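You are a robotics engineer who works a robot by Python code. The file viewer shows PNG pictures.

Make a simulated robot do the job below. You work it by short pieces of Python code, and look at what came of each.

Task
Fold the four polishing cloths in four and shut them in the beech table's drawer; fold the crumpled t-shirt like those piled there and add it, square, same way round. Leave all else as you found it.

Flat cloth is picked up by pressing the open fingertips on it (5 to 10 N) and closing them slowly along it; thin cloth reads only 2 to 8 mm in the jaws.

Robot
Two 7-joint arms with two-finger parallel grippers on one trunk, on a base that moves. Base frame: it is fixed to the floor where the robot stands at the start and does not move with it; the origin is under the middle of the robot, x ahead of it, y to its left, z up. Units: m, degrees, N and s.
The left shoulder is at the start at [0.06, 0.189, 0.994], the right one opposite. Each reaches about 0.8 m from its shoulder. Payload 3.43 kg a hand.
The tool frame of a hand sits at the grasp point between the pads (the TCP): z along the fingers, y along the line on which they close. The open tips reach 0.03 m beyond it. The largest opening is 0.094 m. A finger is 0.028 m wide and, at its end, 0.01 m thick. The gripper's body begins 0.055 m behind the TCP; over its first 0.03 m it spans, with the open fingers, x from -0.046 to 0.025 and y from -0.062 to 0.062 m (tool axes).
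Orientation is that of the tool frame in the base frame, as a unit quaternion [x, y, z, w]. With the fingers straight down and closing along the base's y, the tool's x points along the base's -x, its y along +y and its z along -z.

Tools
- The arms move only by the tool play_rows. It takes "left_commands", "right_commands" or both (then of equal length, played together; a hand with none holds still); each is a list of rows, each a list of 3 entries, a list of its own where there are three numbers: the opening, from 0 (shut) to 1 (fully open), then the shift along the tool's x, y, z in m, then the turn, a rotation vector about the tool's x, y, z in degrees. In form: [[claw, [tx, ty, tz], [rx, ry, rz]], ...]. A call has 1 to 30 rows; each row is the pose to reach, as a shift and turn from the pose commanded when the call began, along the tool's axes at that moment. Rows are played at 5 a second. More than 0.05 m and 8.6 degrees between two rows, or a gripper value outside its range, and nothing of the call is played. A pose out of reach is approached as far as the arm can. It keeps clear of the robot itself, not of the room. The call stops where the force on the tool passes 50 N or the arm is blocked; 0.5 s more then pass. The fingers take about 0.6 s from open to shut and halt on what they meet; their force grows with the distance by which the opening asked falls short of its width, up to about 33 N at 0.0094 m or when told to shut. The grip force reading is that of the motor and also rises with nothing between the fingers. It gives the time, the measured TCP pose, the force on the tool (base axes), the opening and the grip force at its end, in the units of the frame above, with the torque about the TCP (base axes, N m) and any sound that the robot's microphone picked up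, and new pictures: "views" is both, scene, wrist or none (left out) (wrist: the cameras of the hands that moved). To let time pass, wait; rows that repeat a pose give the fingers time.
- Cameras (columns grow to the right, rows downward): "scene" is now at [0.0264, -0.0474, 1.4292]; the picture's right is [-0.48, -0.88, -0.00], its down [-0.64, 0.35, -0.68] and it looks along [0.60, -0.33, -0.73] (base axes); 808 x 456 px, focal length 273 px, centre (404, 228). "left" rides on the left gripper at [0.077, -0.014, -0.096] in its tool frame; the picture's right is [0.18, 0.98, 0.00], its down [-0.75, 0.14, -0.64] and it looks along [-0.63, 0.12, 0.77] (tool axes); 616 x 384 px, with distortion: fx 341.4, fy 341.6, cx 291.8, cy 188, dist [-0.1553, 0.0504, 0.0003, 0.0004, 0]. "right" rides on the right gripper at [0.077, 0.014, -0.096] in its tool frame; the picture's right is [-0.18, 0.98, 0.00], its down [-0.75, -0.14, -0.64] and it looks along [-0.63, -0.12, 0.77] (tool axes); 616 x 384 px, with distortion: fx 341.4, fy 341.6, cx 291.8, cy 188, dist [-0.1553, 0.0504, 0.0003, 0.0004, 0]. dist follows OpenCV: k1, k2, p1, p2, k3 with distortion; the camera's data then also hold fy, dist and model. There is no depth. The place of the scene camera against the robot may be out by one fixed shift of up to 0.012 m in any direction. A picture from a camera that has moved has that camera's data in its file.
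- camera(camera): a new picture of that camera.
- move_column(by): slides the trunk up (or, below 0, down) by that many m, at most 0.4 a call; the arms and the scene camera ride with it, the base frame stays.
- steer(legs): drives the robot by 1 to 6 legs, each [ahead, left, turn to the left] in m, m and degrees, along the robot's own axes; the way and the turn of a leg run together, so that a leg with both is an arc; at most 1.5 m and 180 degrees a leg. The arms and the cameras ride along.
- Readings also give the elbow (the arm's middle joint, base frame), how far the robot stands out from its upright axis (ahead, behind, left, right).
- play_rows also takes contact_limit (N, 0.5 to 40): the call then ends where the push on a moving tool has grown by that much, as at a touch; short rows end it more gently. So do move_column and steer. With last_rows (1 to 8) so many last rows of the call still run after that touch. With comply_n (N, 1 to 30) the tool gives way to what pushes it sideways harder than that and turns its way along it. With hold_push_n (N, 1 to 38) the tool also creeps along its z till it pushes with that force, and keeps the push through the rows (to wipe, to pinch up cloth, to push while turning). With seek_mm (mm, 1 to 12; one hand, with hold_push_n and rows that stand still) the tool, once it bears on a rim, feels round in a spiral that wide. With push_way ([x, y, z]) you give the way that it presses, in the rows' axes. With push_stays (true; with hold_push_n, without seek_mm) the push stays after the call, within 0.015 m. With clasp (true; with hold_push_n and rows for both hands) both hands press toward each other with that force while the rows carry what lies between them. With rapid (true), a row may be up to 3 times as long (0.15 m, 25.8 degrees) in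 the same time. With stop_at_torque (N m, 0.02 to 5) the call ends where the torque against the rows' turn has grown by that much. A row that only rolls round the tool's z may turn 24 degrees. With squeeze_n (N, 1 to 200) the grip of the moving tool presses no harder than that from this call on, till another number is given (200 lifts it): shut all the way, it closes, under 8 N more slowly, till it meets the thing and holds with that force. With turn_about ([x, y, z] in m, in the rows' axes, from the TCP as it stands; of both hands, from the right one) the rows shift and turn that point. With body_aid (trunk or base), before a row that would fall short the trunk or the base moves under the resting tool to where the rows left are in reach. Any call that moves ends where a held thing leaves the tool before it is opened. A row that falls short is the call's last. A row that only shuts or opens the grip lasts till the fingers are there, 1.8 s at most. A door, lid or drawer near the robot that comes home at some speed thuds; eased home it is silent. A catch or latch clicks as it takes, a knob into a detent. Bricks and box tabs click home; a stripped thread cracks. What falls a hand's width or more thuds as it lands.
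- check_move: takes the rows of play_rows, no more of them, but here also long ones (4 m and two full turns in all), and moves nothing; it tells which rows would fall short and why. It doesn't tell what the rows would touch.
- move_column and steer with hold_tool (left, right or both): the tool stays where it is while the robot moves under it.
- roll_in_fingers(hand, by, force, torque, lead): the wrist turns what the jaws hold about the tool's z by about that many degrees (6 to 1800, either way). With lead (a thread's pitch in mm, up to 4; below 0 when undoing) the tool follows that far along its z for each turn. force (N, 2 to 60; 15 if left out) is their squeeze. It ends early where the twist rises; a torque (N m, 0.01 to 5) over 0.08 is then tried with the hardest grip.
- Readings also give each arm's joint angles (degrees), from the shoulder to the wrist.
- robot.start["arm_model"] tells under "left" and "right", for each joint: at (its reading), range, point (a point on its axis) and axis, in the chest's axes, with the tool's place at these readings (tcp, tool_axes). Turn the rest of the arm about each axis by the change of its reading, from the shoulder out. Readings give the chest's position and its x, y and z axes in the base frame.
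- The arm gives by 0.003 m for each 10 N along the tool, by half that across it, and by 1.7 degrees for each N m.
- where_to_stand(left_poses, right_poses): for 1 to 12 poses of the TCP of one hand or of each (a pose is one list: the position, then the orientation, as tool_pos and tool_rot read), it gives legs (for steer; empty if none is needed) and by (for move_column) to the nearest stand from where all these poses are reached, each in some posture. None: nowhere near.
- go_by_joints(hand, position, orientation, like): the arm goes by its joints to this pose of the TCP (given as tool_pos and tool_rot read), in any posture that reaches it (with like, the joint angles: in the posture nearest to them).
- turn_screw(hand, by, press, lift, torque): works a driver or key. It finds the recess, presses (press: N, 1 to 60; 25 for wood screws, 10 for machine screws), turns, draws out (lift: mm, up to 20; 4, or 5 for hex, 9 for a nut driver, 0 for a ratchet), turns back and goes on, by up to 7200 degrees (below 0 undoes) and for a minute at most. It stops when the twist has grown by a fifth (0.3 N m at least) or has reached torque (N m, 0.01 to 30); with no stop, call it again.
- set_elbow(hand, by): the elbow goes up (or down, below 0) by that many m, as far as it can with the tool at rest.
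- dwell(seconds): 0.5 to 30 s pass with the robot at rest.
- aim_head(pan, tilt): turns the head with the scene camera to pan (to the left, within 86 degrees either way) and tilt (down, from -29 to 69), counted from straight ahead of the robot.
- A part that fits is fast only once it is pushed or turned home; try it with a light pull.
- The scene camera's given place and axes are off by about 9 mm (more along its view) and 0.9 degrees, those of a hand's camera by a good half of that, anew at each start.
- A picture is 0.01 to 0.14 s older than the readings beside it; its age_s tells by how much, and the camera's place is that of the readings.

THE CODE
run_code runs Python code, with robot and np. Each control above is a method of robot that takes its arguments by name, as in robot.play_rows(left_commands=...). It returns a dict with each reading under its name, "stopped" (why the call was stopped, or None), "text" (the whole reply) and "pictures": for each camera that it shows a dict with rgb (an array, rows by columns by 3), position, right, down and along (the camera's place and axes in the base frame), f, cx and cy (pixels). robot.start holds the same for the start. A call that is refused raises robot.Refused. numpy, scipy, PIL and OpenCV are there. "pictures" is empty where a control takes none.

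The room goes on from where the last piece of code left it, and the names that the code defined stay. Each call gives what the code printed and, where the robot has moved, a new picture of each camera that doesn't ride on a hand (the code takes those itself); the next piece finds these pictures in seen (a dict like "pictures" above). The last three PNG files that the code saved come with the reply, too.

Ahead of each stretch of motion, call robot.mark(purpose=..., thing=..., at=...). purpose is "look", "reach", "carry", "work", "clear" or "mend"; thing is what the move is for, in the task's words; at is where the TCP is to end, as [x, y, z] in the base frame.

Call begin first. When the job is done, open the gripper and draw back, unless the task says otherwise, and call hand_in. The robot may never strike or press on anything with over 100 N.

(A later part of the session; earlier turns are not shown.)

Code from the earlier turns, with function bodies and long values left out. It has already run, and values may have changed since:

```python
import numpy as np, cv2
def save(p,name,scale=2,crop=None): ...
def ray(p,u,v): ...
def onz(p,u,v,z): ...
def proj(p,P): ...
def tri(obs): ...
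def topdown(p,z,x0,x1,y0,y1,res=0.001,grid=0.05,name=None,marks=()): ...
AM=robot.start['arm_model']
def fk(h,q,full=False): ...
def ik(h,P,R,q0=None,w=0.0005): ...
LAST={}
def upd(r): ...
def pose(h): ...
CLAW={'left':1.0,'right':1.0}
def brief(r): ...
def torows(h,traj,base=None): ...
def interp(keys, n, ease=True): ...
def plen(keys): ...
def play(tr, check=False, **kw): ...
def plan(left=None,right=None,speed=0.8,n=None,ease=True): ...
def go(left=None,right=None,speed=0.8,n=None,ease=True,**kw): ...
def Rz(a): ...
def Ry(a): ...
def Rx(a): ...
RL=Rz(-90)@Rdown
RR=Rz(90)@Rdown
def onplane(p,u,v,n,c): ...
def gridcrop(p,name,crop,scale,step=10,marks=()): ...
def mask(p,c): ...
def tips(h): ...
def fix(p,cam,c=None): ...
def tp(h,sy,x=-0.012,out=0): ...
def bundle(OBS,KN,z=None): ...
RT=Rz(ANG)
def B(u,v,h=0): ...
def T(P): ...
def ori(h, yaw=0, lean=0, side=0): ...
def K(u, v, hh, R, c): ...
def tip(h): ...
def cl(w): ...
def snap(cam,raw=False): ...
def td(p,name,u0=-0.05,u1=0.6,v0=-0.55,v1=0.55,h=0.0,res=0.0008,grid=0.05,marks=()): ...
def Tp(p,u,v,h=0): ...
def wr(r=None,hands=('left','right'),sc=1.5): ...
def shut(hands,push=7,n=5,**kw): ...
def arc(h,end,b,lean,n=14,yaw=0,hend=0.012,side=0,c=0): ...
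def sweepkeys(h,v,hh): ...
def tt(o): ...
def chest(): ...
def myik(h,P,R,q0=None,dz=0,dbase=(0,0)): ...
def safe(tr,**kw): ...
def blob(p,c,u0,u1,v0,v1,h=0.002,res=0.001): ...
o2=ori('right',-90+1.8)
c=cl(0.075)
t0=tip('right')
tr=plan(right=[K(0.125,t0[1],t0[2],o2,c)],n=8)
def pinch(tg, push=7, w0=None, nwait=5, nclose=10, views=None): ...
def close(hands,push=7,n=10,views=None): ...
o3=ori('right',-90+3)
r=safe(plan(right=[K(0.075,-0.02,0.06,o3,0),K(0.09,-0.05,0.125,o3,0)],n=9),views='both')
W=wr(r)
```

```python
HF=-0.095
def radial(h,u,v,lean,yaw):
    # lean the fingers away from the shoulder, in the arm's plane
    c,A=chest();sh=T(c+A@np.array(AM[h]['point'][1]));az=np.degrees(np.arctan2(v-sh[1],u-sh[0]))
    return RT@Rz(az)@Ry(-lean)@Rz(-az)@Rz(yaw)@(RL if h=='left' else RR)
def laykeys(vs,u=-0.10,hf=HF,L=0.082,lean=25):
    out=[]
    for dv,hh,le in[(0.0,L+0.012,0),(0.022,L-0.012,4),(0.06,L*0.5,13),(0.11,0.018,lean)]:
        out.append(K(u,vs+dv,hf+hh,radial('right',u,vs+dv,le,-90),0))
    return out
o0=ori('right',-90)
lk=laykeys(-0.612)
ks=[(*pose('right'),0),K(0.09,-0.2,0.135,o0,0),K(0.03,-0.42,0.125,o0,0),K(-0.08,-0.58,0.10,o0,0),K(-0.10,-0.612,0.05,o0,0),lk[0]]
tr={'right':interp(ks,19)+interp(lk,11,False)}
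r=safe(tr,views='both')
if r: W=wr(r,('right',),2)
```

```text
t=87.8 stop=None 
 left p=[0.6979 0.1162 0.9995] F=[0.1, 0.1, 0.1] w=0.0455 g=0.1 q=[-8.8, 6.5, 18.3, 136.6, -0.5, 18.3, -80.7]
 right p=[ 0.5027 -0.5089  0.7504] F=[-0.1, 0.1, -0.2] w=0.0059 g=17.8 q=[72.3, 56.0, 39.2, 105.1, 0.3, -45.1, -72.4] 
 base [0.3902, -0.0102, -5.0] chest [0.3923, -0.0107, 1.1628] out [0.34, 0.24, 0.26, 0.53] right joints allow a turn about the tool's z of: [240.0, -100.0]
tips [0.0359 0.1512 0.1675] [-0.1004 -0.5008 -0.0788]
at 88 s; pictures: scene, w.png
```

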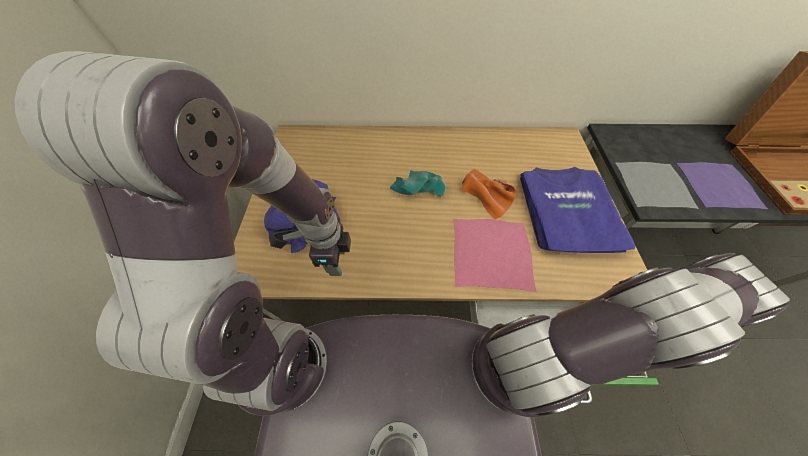

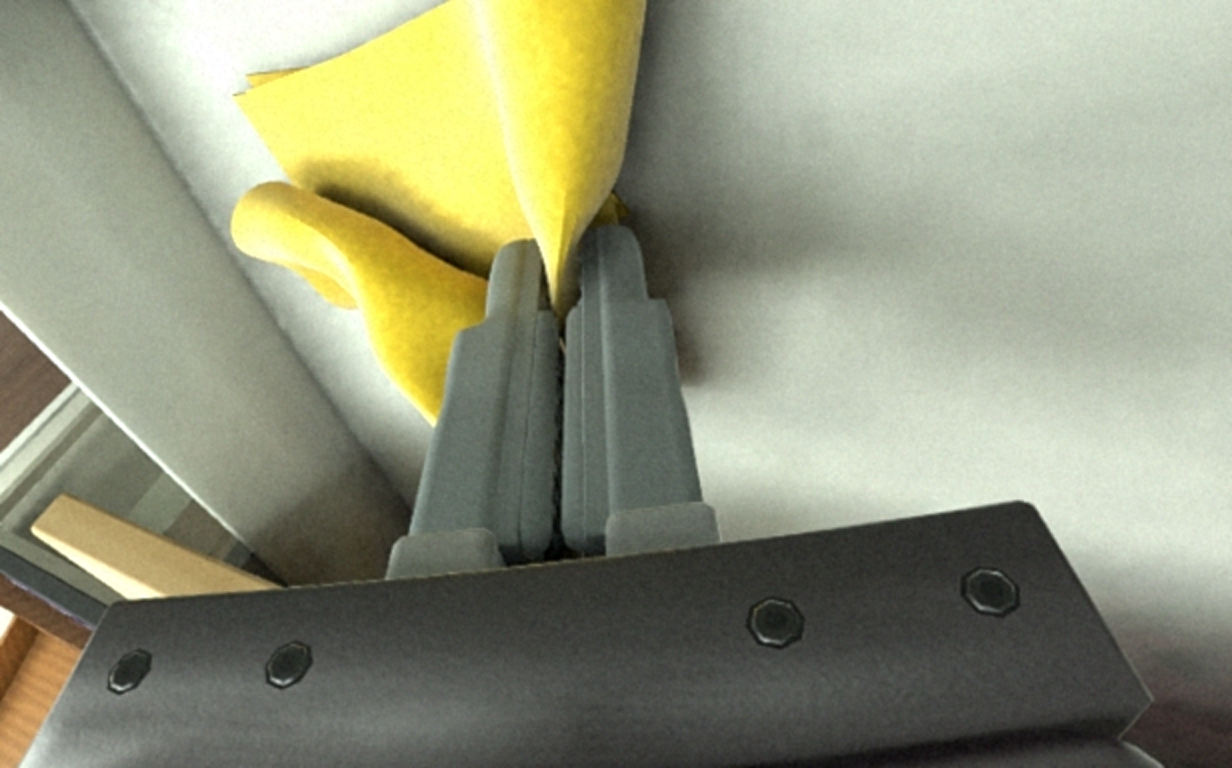

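```python
td(W['right'],'t.png',-0.22,0.06,-0.70,-0.40,h=HF+0.004,res=0.0003,marks=[tip('right')]);
```

```text
at 88 s; pictures: t.png
```

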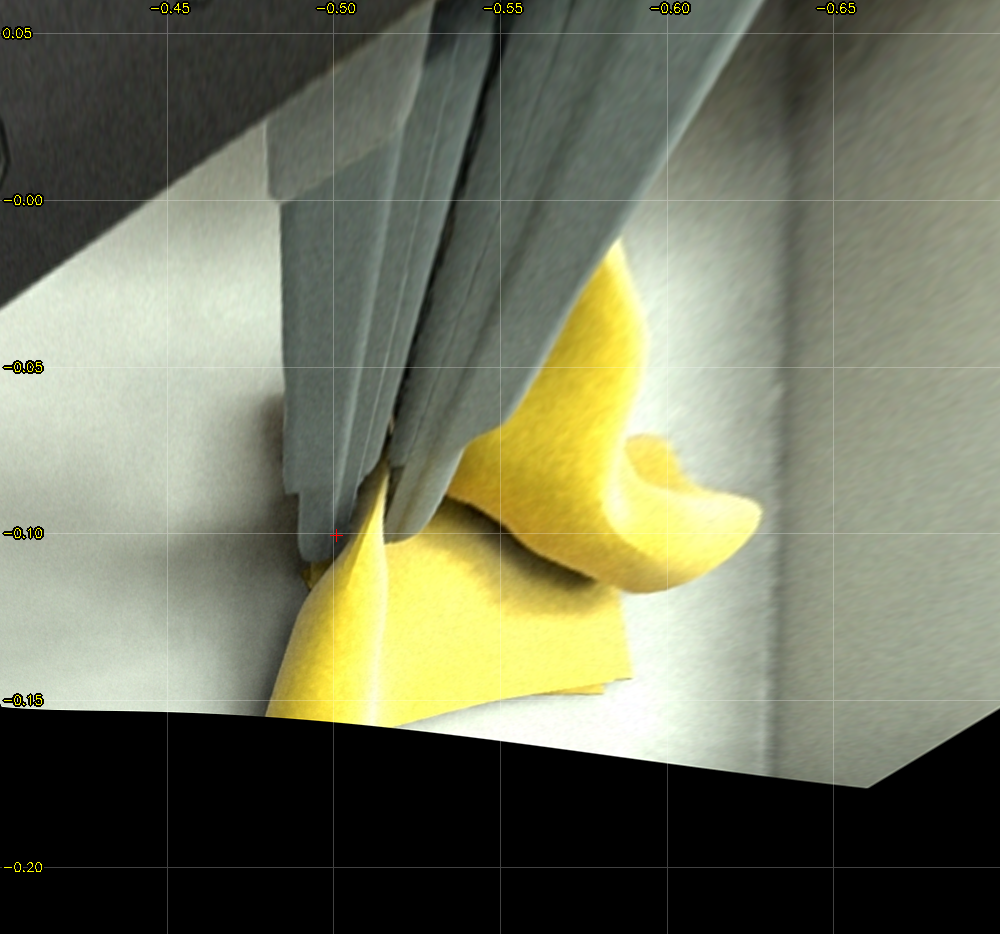

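```python
robot.mark(purpose="clear",thing="yellow polishing cloth",at=list(B(-0.10,-0.47,0.04)))
R_=pose('right')[1];t0=tip('right')
R1=radial('right',-0.1,-0.5,10,-90)
ks=[(*pose('right'),0),K(-0.10,-0.493,-0.074,R_,cl(.03)),K(-0.10,-0.47,-0.055,R_,cl(.04)),K(-0.10,-0.49,0.0,R1,cl(.09))]
tr={'right':interp(ks[:2],3,False)+interp(ks[1:],7,False)}
r=safe(tr,views='wrist')
if r:
    W=wr(r,('right',),2);td(W['right'],'t.png',-0.22,0.06,-0.70,-0.40,h=HF+0.004,res=0.0003,marks=[tip('right')]);
```

```text
t=90.6 stop=None 
 left p=[0.6978 0.1162 0.9996] F=[0.1, -0.2, 0.4] w=0.0455 g=0.0 q=[-8.8, 6.5, 18.3, 136.6, -0.5, 18.3, -80.7]
 right p=[ 0.505  -0.5049  0.8319] F=[0.1, 0.4, -0.3] w=0.0888 g=0.0 q=[72.0, 40.3, 29.1, 115.8, -0.6, -15.2, -71.5] 
 base [0.3902, -0.0102, -5.0] chest [0.3922, -0.0107, 1.1628] out [0.34, 0.24, 0.26, 0.54] right joints allow a turn about the tool's z of: [240.0, -100.0]
tips [0.0358 0.1511 0.1676] [-0.1006 -0.4894  0.0003]
at 91 s; pictures: scene, w.png, t.png
```

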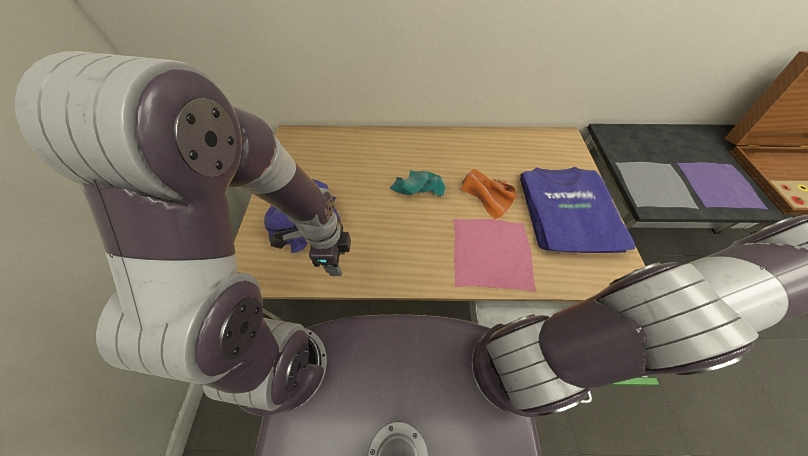

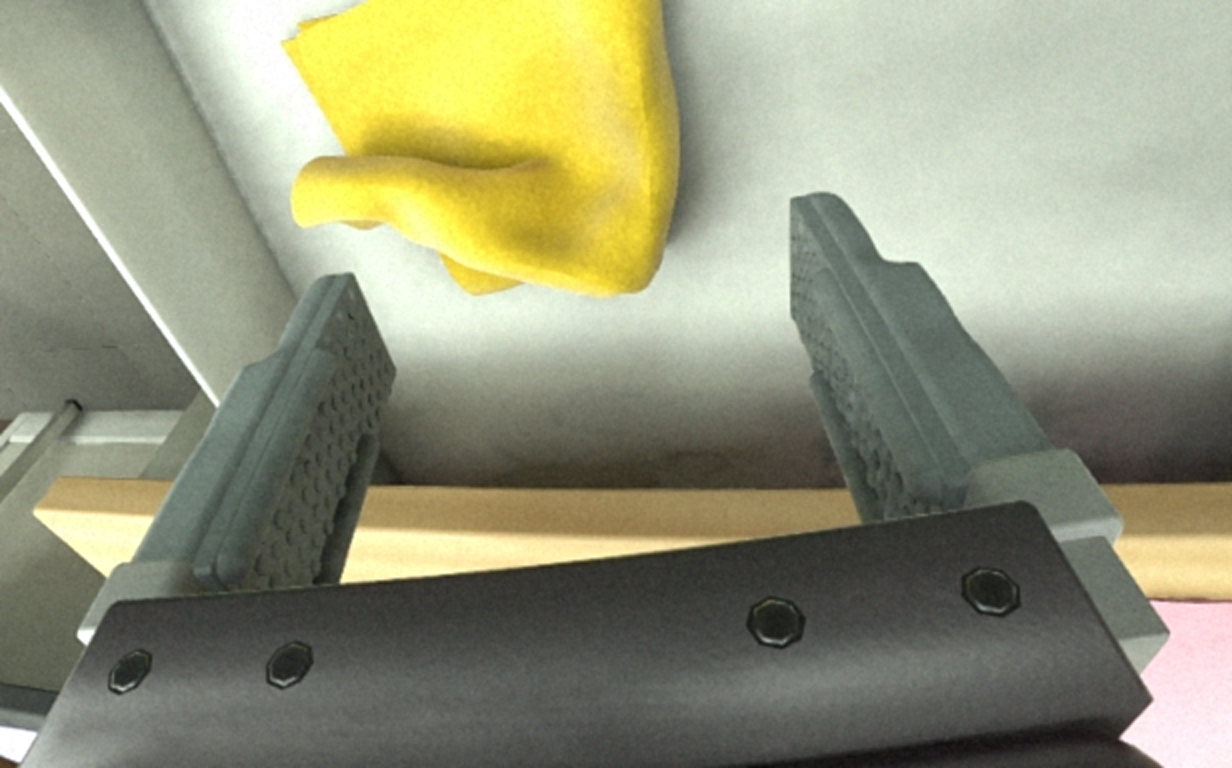

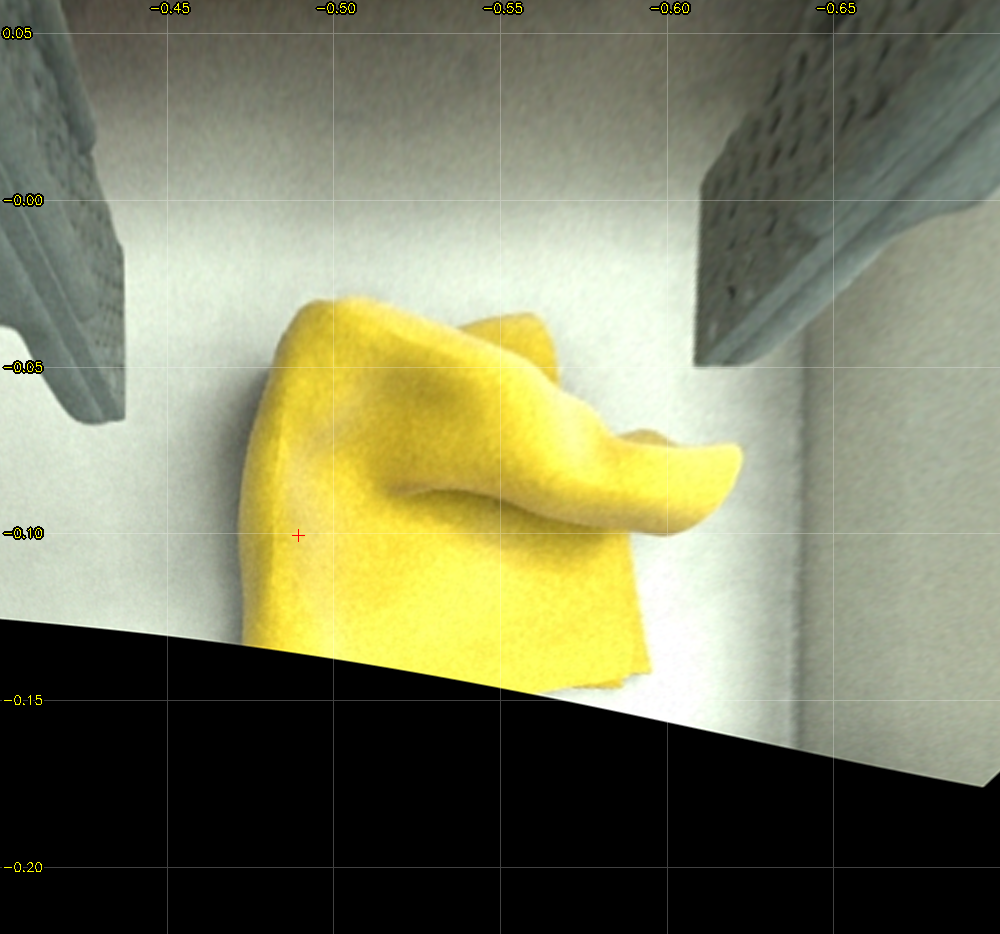

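```python
W1=W['right']
robot.mark(purpose="mend",thing="yellow polishing cloth, ridge",at=list(B(-0.10,-0.585,-0.06)))
oi=ori('right',-180)
r=safe(plan(right=[K(-0.10,-0.575,-0.02,oi,cl(.05))]),views='wrist')
if r:
    W=wr(r,('right',),2);td(W['right'],'t.png',-0.22,0.06,-0.70,-0.40,h=HF+0.004,res=0.0003,marks=[tip('right')]);
```

```text
NOT PLAYED: right hand would fall short: row 13, 14, 15, 16 (row 13: joint 5 at its end (1 is at the shoulder); short by 0.007 m and 5.0 degrees; another posture of the arm reaches the last pose; with body_aid the robot looks for a place from which the rows are in reach)
at 91 s; pictures: scene
```

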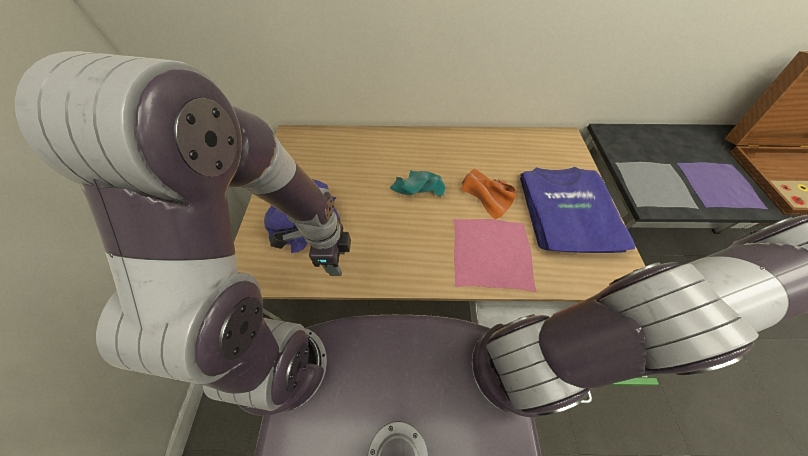

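```python
def ok(tr):
    n=len(next(iter(tr.values())))
    c=robot.check_move(**{h+'_commands':torows(h,t if n<=30 else [t[int(i)] for i in np.linspace(0,n-1,30)]) for h,t in tr.items()})
    return 'every row is in reach' in c['text'],c['text']
def first(cands,**kw):
    for i,tr in enumerate(cands):
        g,t=ok(tr)
        if g:
            print('variant',i);r=play(tr,**kw);brief(r);print('tips',tip('left'),tip('right'));return r
        print(i,t[:260])
    print('NOT PLAYED')
end=K(-0.10,-0.575,-0.02,oi,cl(.05))
r=first([plan(right=[K(-0.10,-0.50,0.0,radial('right',-0.1,-0.5,10,-180),cl(.05)),end]),
 plan(right=[K(-0.10,-0.575,-0.01,ori('right',-90),cl(.06)),end])],views='wrist')
if r:
    W=wr(r,('right',),2);td(W['right'],'t.png',-0.22,0.06,-0.70,-0.40,h=HF+0.004,res=0.0003,marks=[tip('right')]);
```

```text
variant 0
t=94.8 stop=None 
 left p=[0.6979 0.1162 0.9996] F=[-0.1, -0.6, 0.1] w=0.0455 g=0.0 q=[-8.6, 3.8, 24.0, 133.5, -0.3, 18.5, -81.0]
 right p=[ 0.4999 -0.5961  0.8117] F=[0.1, 0.0, -0.2] w=0.0488 g=0.0 q=[75.6, 60.8, 6.9, 98.4, 0.3, 13.9, 14.0] 
 base [0.3902, -0.0102, -5.0] chest [0.3921, -0.0115, 1.1665] out [0.34, 0.24, 0.26, 0.62] right joints allow a turn about the tool's z of: [160.0, -190.0]
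tips [0.0359 0.1511 0.1676] [-0.0994 -0.5757 -0.0203]
at 95 s; pictures: scene, w.png, t.png
```

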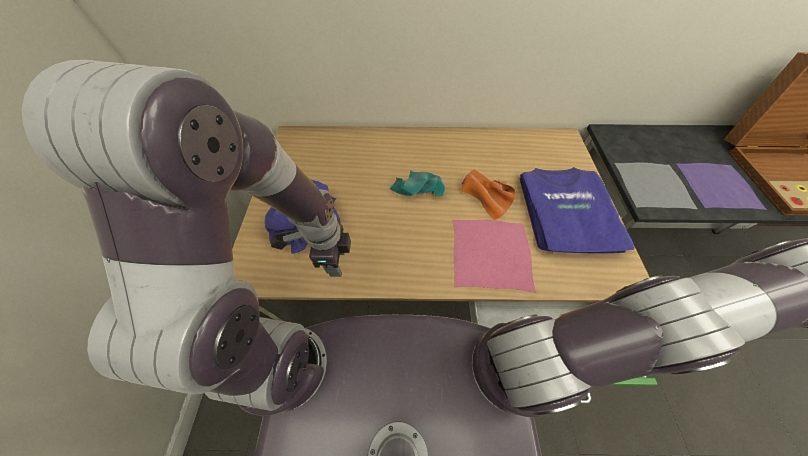

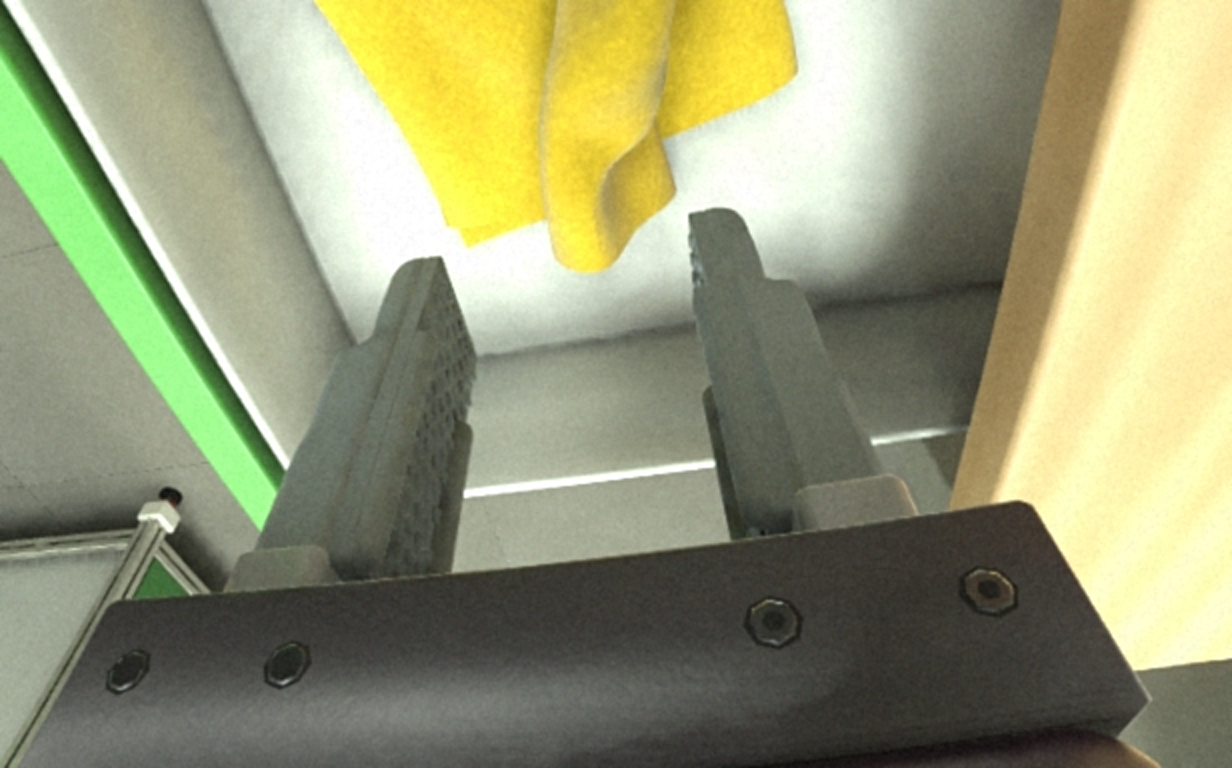

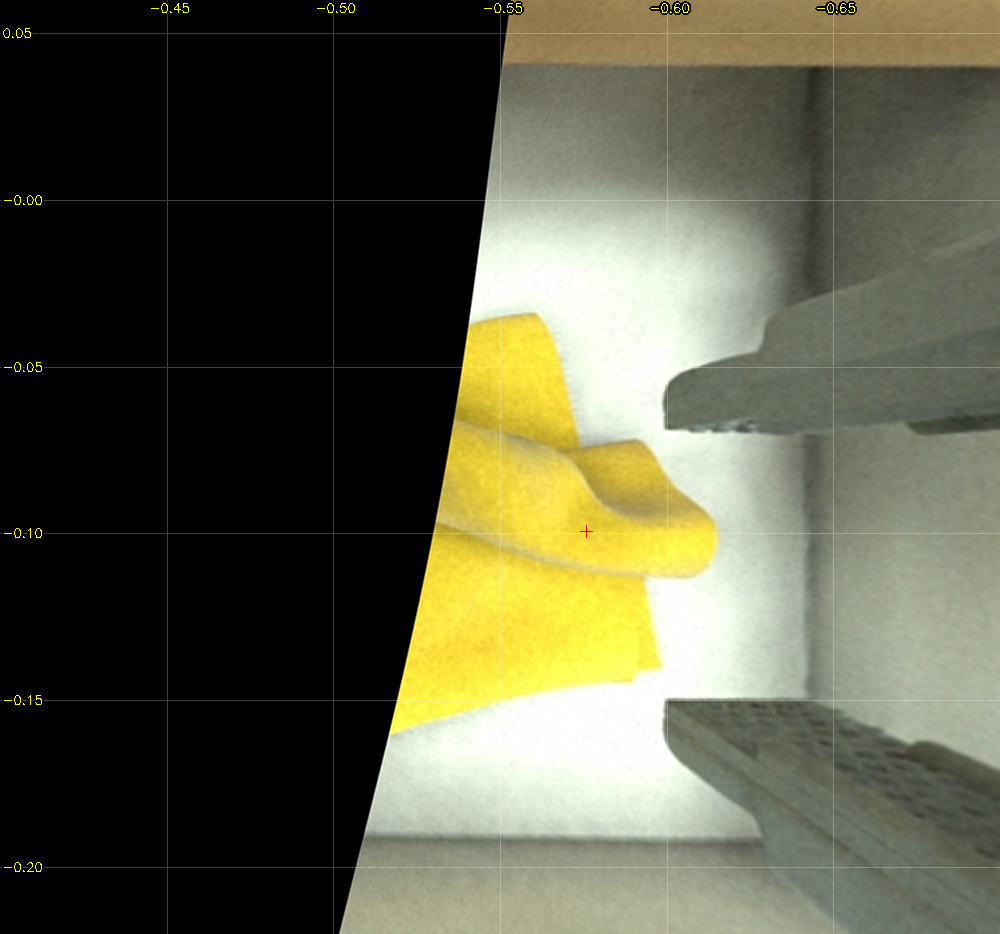

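```python
oi8=ori('right',-180+8);d=np.array([np.cos(np.radians(8)),np.sin(np.radians(8))])
c0=np.array([-0.102,-0.585])
r=go(right=[K(*c0,-0.05,oi8,cl(.04)),K(*c0,-0.082,oi8,cl(.04))],n=6);brief(r)
tr={'right':[(*pose('right'),cl(.04))]*7}
r=play(tr,hold_push_n=4,views='wrist');brief(r);print(tip('right'))
W=wr(r,('right',),2)
```

```text
t=96.3 stop=None 
 left p=[0.6979 0.1161 0.9996] F=[-0.1, -0.6, 0.1] w=0.0455 g=0.0 q=[-8.6, 3.8, 23.9, 133.5, -0.3, 18.5, -81.0]
 right p=[ 0.4962 -0.6045  0.7493] F=[0.0, 0.2, 0.0] w=0.0399 g=0.1 q=[76.2, 71.6, 7.6, 88.7, -0.8, 12.0, 6.4] 
 base [0.3902, -0.0102, -5.0] chest [0.3921, -0.0116, 1.1665] out [0.34, 0.24, 0.26, 0.63] right joints allow a turn about the tool's z of: [170.0, -180.0]
t=98.0 stop=None 
 left p=[0.6978 0.1162 0.9996] F=[-0.2, -0.4, 0.0] w=0.0455 g=0.1 q=[-8.6, 3.8, 23.9, 133.5, -0.4, 18.5, -80.9]
 right p=[ 0.4965 -0.6047  0.741 ] F=[0.1, 0.3, 0.1] w=0.0399 g=0.0 q=[76.2, 73.0, 7.6, 87.4, -0.8, 11.7, 6.4] 
 base [0.3902, -0.0102, -5.0] chest [0.3921, -0.0115, 1.1664] out [0.34, 0.24, 0.26, 0.63] right joints allow a turn about the tool's z of: [170.0, -180.0]
[-0.102  -0.5848 -0.091 ]
at 98 s; pictures: scene, w.png
```

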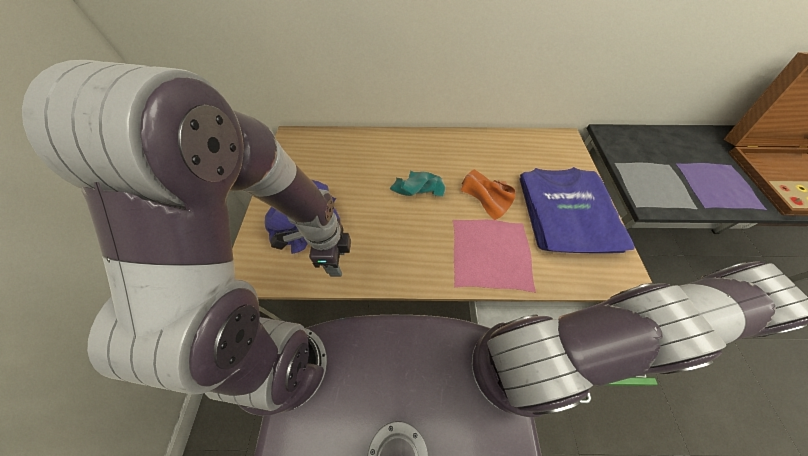

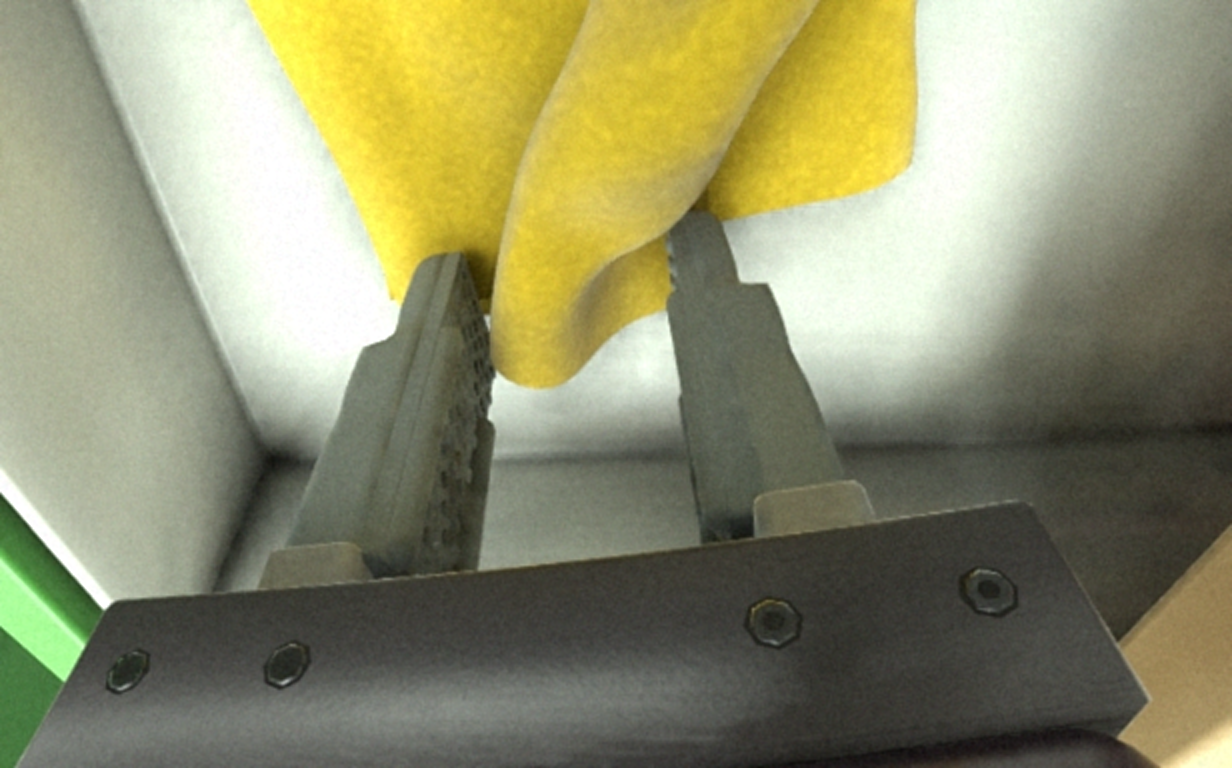

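```python
def press(hands,push=5,maxn=4,rows=4):
    for _ in range(maxn):
        r=upd(robot.play_rows(**{h+'_commands':[[CLAW[h],[0,0,0],[0,0,0]]]*rows for h in hands},hold_push_n=push))
        if min(-np.dot(r[h+'_wrist_force'],pose(h)[1][:,2]) for h in hands)>push*0.6: break
    print('pressed',{h:(tip(h),r[h+'_wrist_force']) for h in hands});return r
r=press(['right'],5)
t0=tip('right')
if r['right_wrist_force'][2]>2.5:
    tr=plan(right=[K(*(t0[:2]+0.021*d),t0[2],oi8,cl(.082))],n=7,ease=False);tr['right']+=[tr['right'][-1]]
    r=play(tr,hold_push_n=5,views='wrist');brief(r);print(tip('right'))
W=wr(r,('right',),2)
```

```text
pressed {'right': (array([-0.1019, -0.5852, -0.0982]), [-0.4, 0.5, 4.4])}
t=101.9 stop=None 
 left p=[0.6978 0.1164 0.9996] F=[-0.2, -0.6, 0.1] w=0.0455 g=0.1 q=[-8.7, 3.8, 23.9, 133.5, -0.4, 18.6, -80.8]
 right p=[ 0.5165 -0.6044  0.7334] F=[-0.9, 0.2, 4.4] w=0.0818 g=0.5 q=[73.2, 74.8, 7.4, 85.3, -2.1, 12.3, 10.6] 
 base [0.3902, -0.0102, -5.0] chest [0.3922, -0.011, 1.1666] out [0.34, 0.24, 0.26, 0.63] right joints allow a turn about the tool's z of: [160.0, -180.0]
[-0.0823 -0.5828 -0.0986]
at 102 s; pictures: scene, w.png
```

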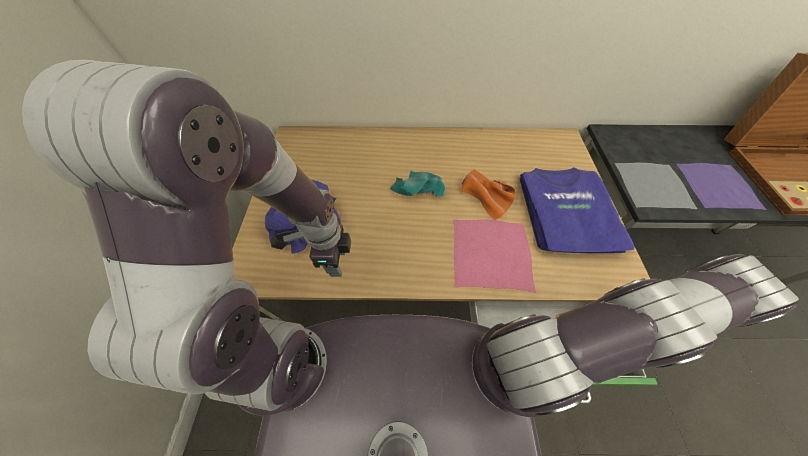

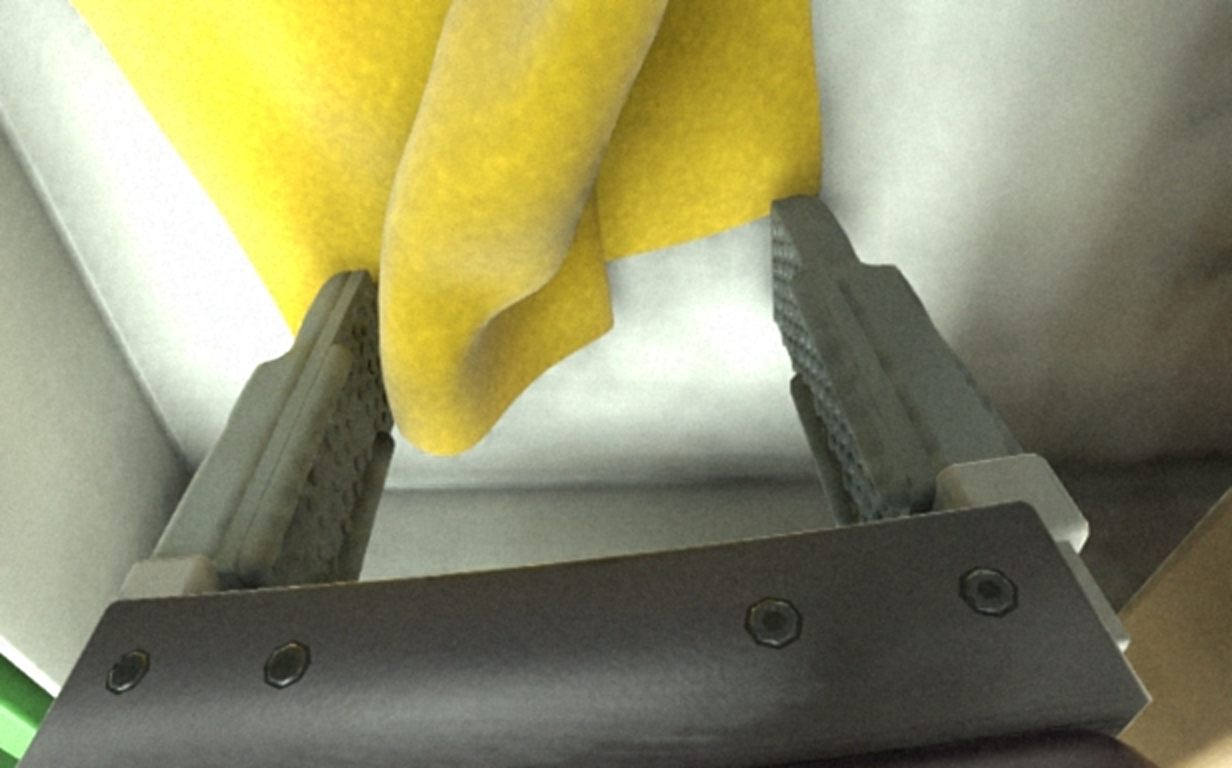

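```python
HF=-0.101
ft=Tp(W['right'],306,163,-0.098);print(ft,Tp(W['right'],304,131,-0.098),Tp(W['right'],260,197,-0.098))
ol=ori('right',-180+8,-5)
def farpad(u,v,hh,w,R):
    y=RT.T@R[:,1];y=y*np.sign(y[0]);c=np.array([u,v,hh])-y*w/2;return K(*c,R,cl(w))
uf,vf=ft[0]-0.011,ft[1]+0.008
t0=tip('right')
r=go(right=[K(t0[0],t0[1],-0.06,oi8,cl(.075)),farpad(uf+0.006,vf,-0.06,0.06,ol),farpad(uf,vf,-0.094,0.06,ol)],n=8,ease=False);brief(r)
r=press(['right'],4)
W=wr(None,('right',),2)
```

```text
[-0.0745 -0.5933 -0.098 ] [-0.075  -0.5768 -0.098 ] [-0.097  -0.6128 -0.098 ]
t=104.2 stop=None 
 left p=[0.6979 0.1162 0.9996] F=[-0.1, -0.5, 0.1] w=0.0455 g=0.0 q=[-8.6, 3.8, 23.9, 133.5, -0.3, 18.5, -81.0]
 right p=[ 0.4862 -0.6077  0.7378] F=[0.0, 0.3, -0.1] w=0.0578 g=0.1 q=[75.7, 73.6, 8.5, 84.6, -16.0, 15.0, 22.4] 
 base [0.3902, -0.0102, -5.0] chest [0.392, -0.0117, 1.1665] out [0.34, 0.24, 0.26, 0.64] right joints allow a turn about the tool's z of: [150.0, -190.0]
pressed {'right': (array([-0.1144, -0.5881, -0.0965]), [-0.5, 0.1, 2.8])}
at 105 s; pictures: scene, w.png
```

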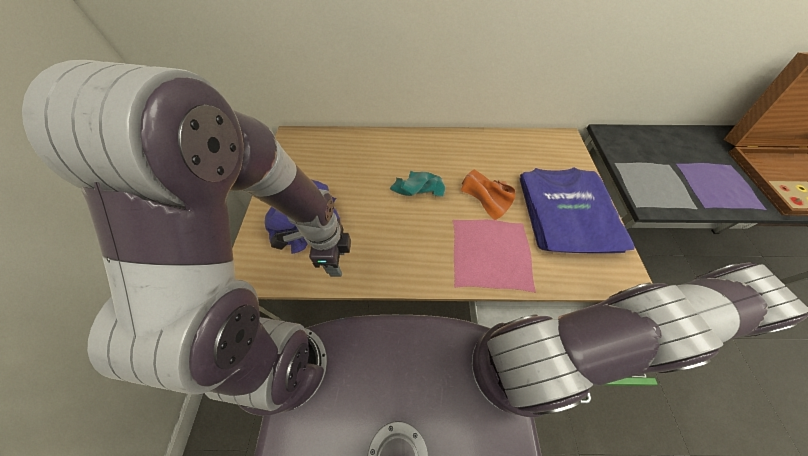

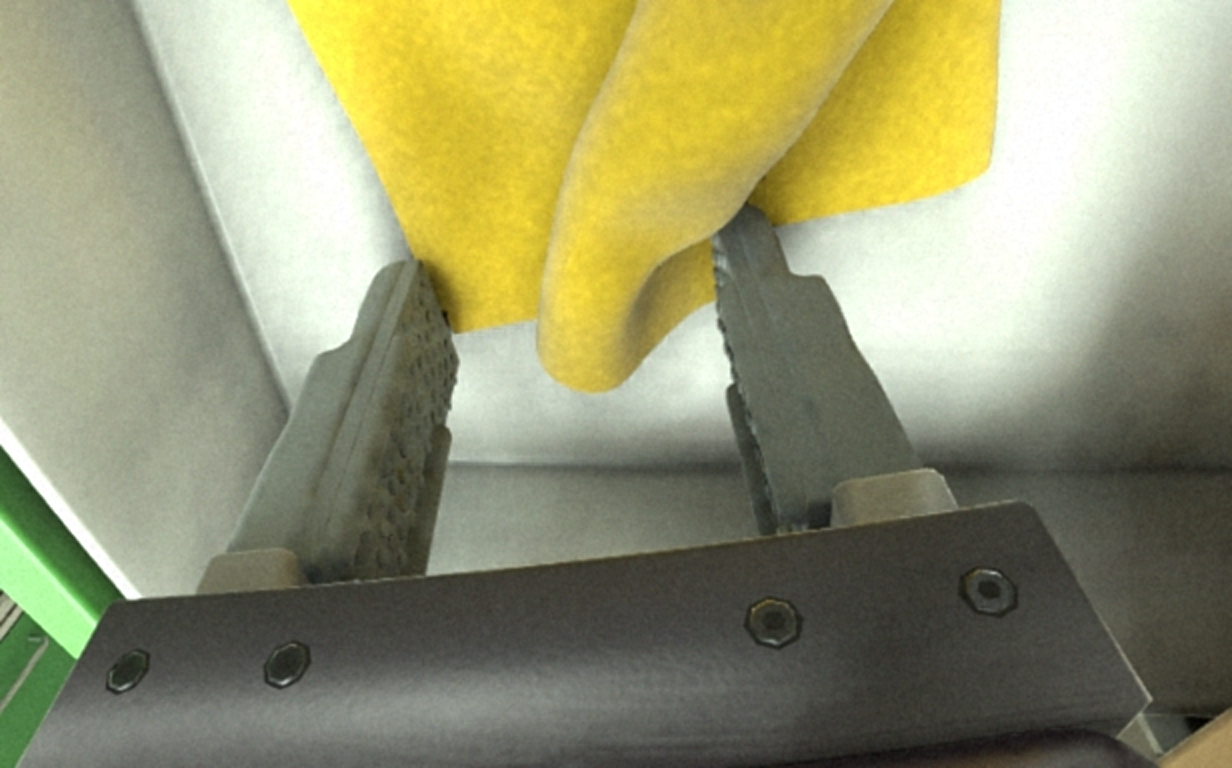

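```python
t0=tip('right')
tr=plan(right=[K(*(t0[:2]+0.023*d),t0[2]+0.001,ol,1.0)],n=7,ease=False);tr['right']+=[tr['right'][-1]]
r=play(tr,hold_push_n=4,views='wrist');brief(r);print(tip('right'))
W=wr(r,('right',),2)
```

```text
t=107.1 stop=None 
 left p=[0.6976 0.1163 0.9996] F=[-0.1, -0.4, 0.2] w=0.0455 g=0.0 q=[-8.8, 3.8, 23.9, 133.5, -0.4, 18.6, -80.7]
 right p=[ 0.5087 -0.6069  0.7369] F=[-1.2, 0.3, 5.8] w=0.0937 g=0.1 q=[72.4, 74.3, 8.4, 83.1, -15.8, 16.4, 24.7] 
 base [0.3902, -0.0102, -5.0] chest [0.3919, -0.0107, 1.1665] out [0.34, 0.24, 0.26, 0.64] right joints allow a turn about the tool's z of: [150.0, -200.0]
[-0.0921 -0.5857 -0.095 ]
at 107 s; pictures: scene, w.png
```

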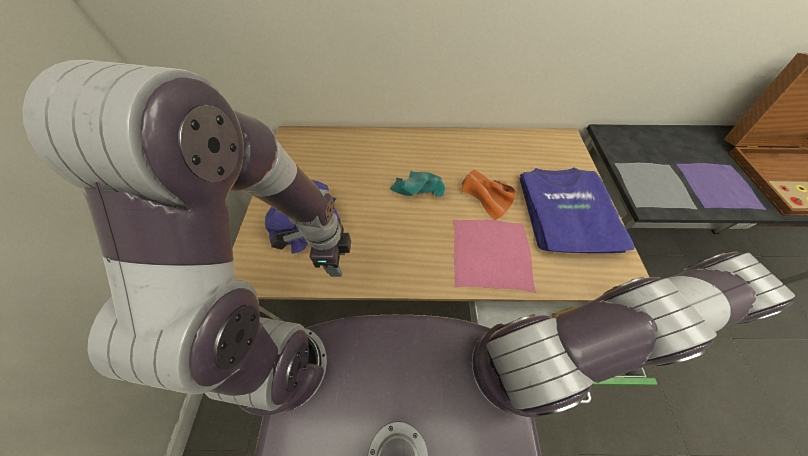

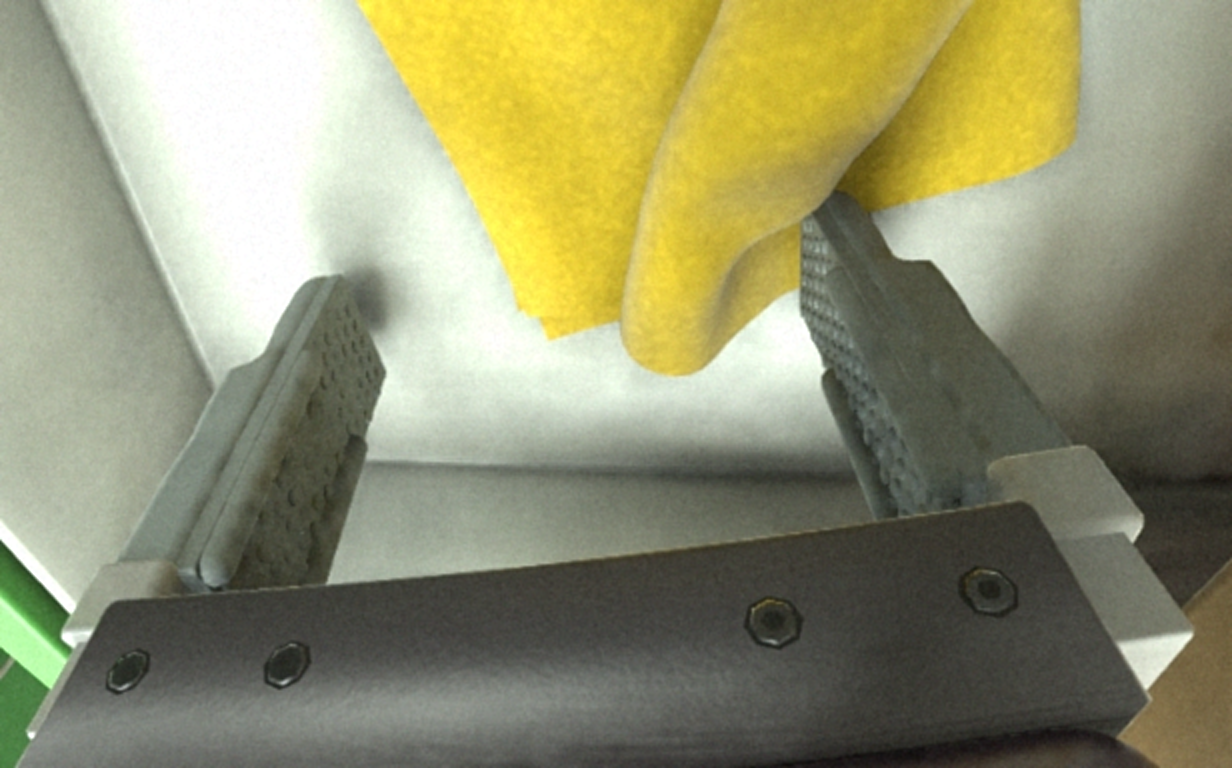

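```python
def farnow():
    P,R=pose('right');y=RT.T@R[:,1];y=y*np.sign(y[0]);return tip('right')+y*LAST['right_width']/2
f0=farnow();print(f0)
f1=np.r_[f0[:2]-0.043*d,f0[2]]
ks=[(*pose('right'),1.0),farpad(*f1,0.05,ol)]
tr={'right':interp(ks,7,False)+interp([ks[1],farpad(*f1,0.05,oi8)],3,False)+[farpad(*f1,0.05,oi8)]*2}
r=play(tr,hold_push_n=7,views='wrist');brief(r);print(tip('right'),farnow())
W=wr(r,('right',),2)
```

```text
[-0.0459 -0.5791 -0.0988]
t=109.6 stop=None 
 left p=[0.6977 0.1163 0.9996] F=[0.0, -0.6, 0.2] w=0.0455 g=0.1 q=[-8.8, 3.8, 23.9, 133.5, -0.4, 18.6, -80.7]
 right p=[ 0.4855 -0.6078  0.7334] F=[1.0, 0.8, 5.7] w=0.0488 g=0.5 q=[77.6, 74.6, 7.9, 84.9, -2.3, 13.0, 6.4] 
 base [0.3902, -0.0102, -5.0] chest [0.3921, -0.0107, 1.1665] out [0.34, 0.24, 0.26, 0.64] right joints allow a turn about the tool's z of: [160.0, -180.0]
[-0.113  -0.5886 -0.0986] [-0.0889 -0.5851 -0.0989]
at 110 s; pictures: scene, w.png
```

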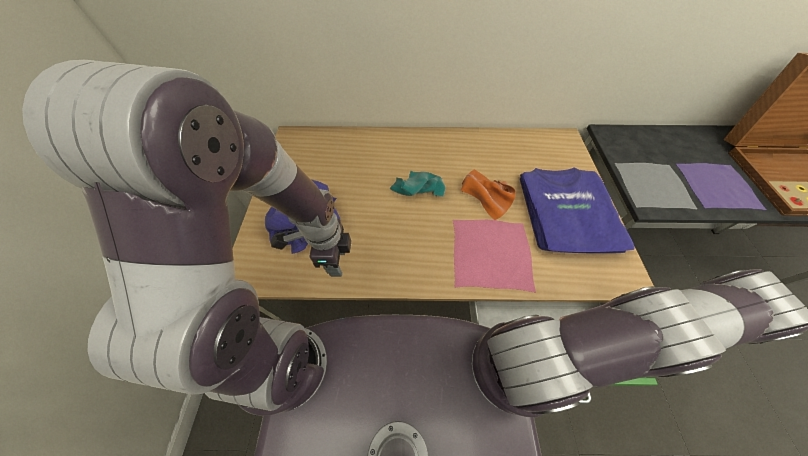

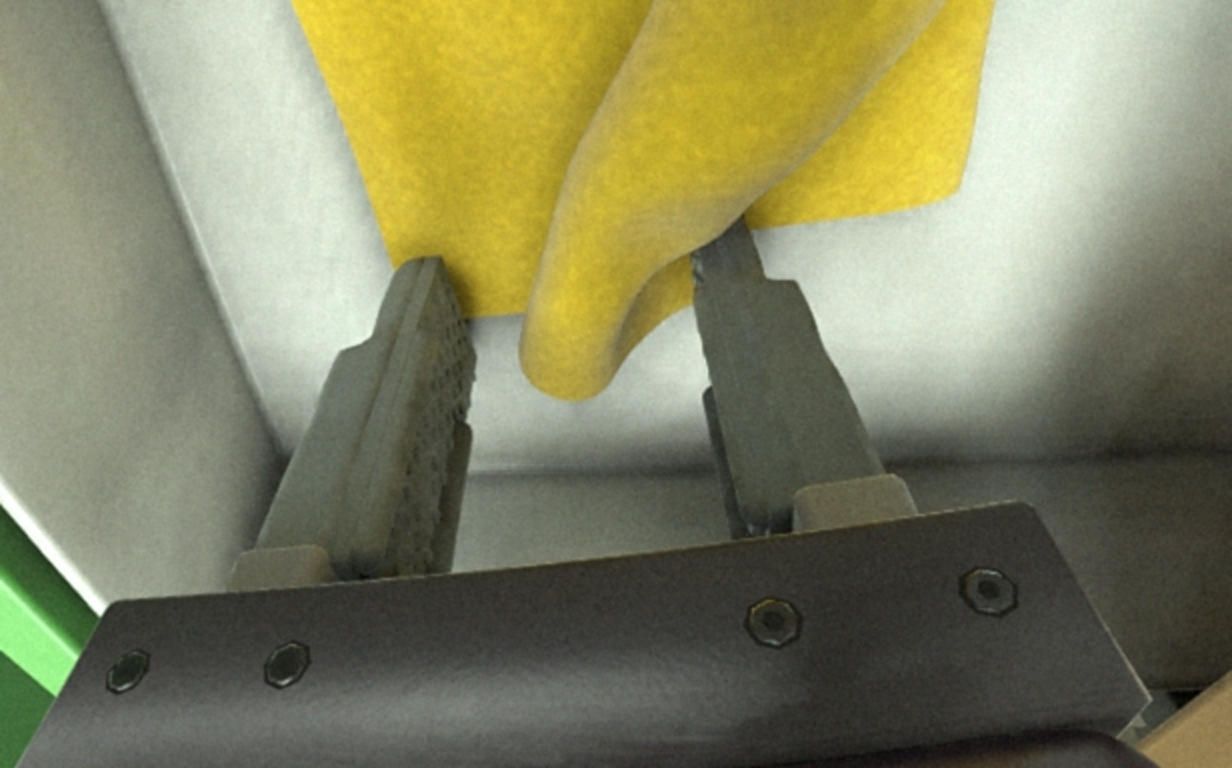

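```python
print(r['right_torque'])
f0=farnow();o1=ori('right',-180+8,-1.0)
f1=np.r_[f0[:2]+0.044*d,f0[2]]
tr={'right':interp([farpad(*f0,0.05,o1),farpad(*f1,0.0945,o1)],8,False)};tr['right']+=[tr['right'][-1]]
r=play(tr,hold_push_n=7,views='wrist');brief(r);print(tip('right'),farnow(),r['right_torque'])
W=wr(r,('right',),2)
```

```text
[0.03, -0.07, 0.0]
t=111.7 stop=None 
 left p=[0.6976 0.1165 0.9996] F=[0.0, -0.7, 0.2] w=0.0455 g=0.0 q=[-8.7, 3.8, 23.9, 133.5, -0.4, 18.6, -80.8]
 right p=[ 0.5069 -0.6061  0.7334] F=[-1.1, 0.5, 5.4] w=0.0937 g=0.1 q=[74.4, 74.4, 8.1, 84.8, -3.6, 12.6, 11.1] 
 base [0.3902, -0.0102, -5.0] chest [0.3919, -0.0107, 1.1665] out [0.34, 0.24, 0.26, 0.63] right joints allow a turn about the tool's z of: [160.0, -180.0]
[-0.0919 -0.5853 -0.0986] [-0.0455 -0.5789 -0.0993] [0.03, -0.24, 0.03]
at 112 s; pictures: scene, w.png
```

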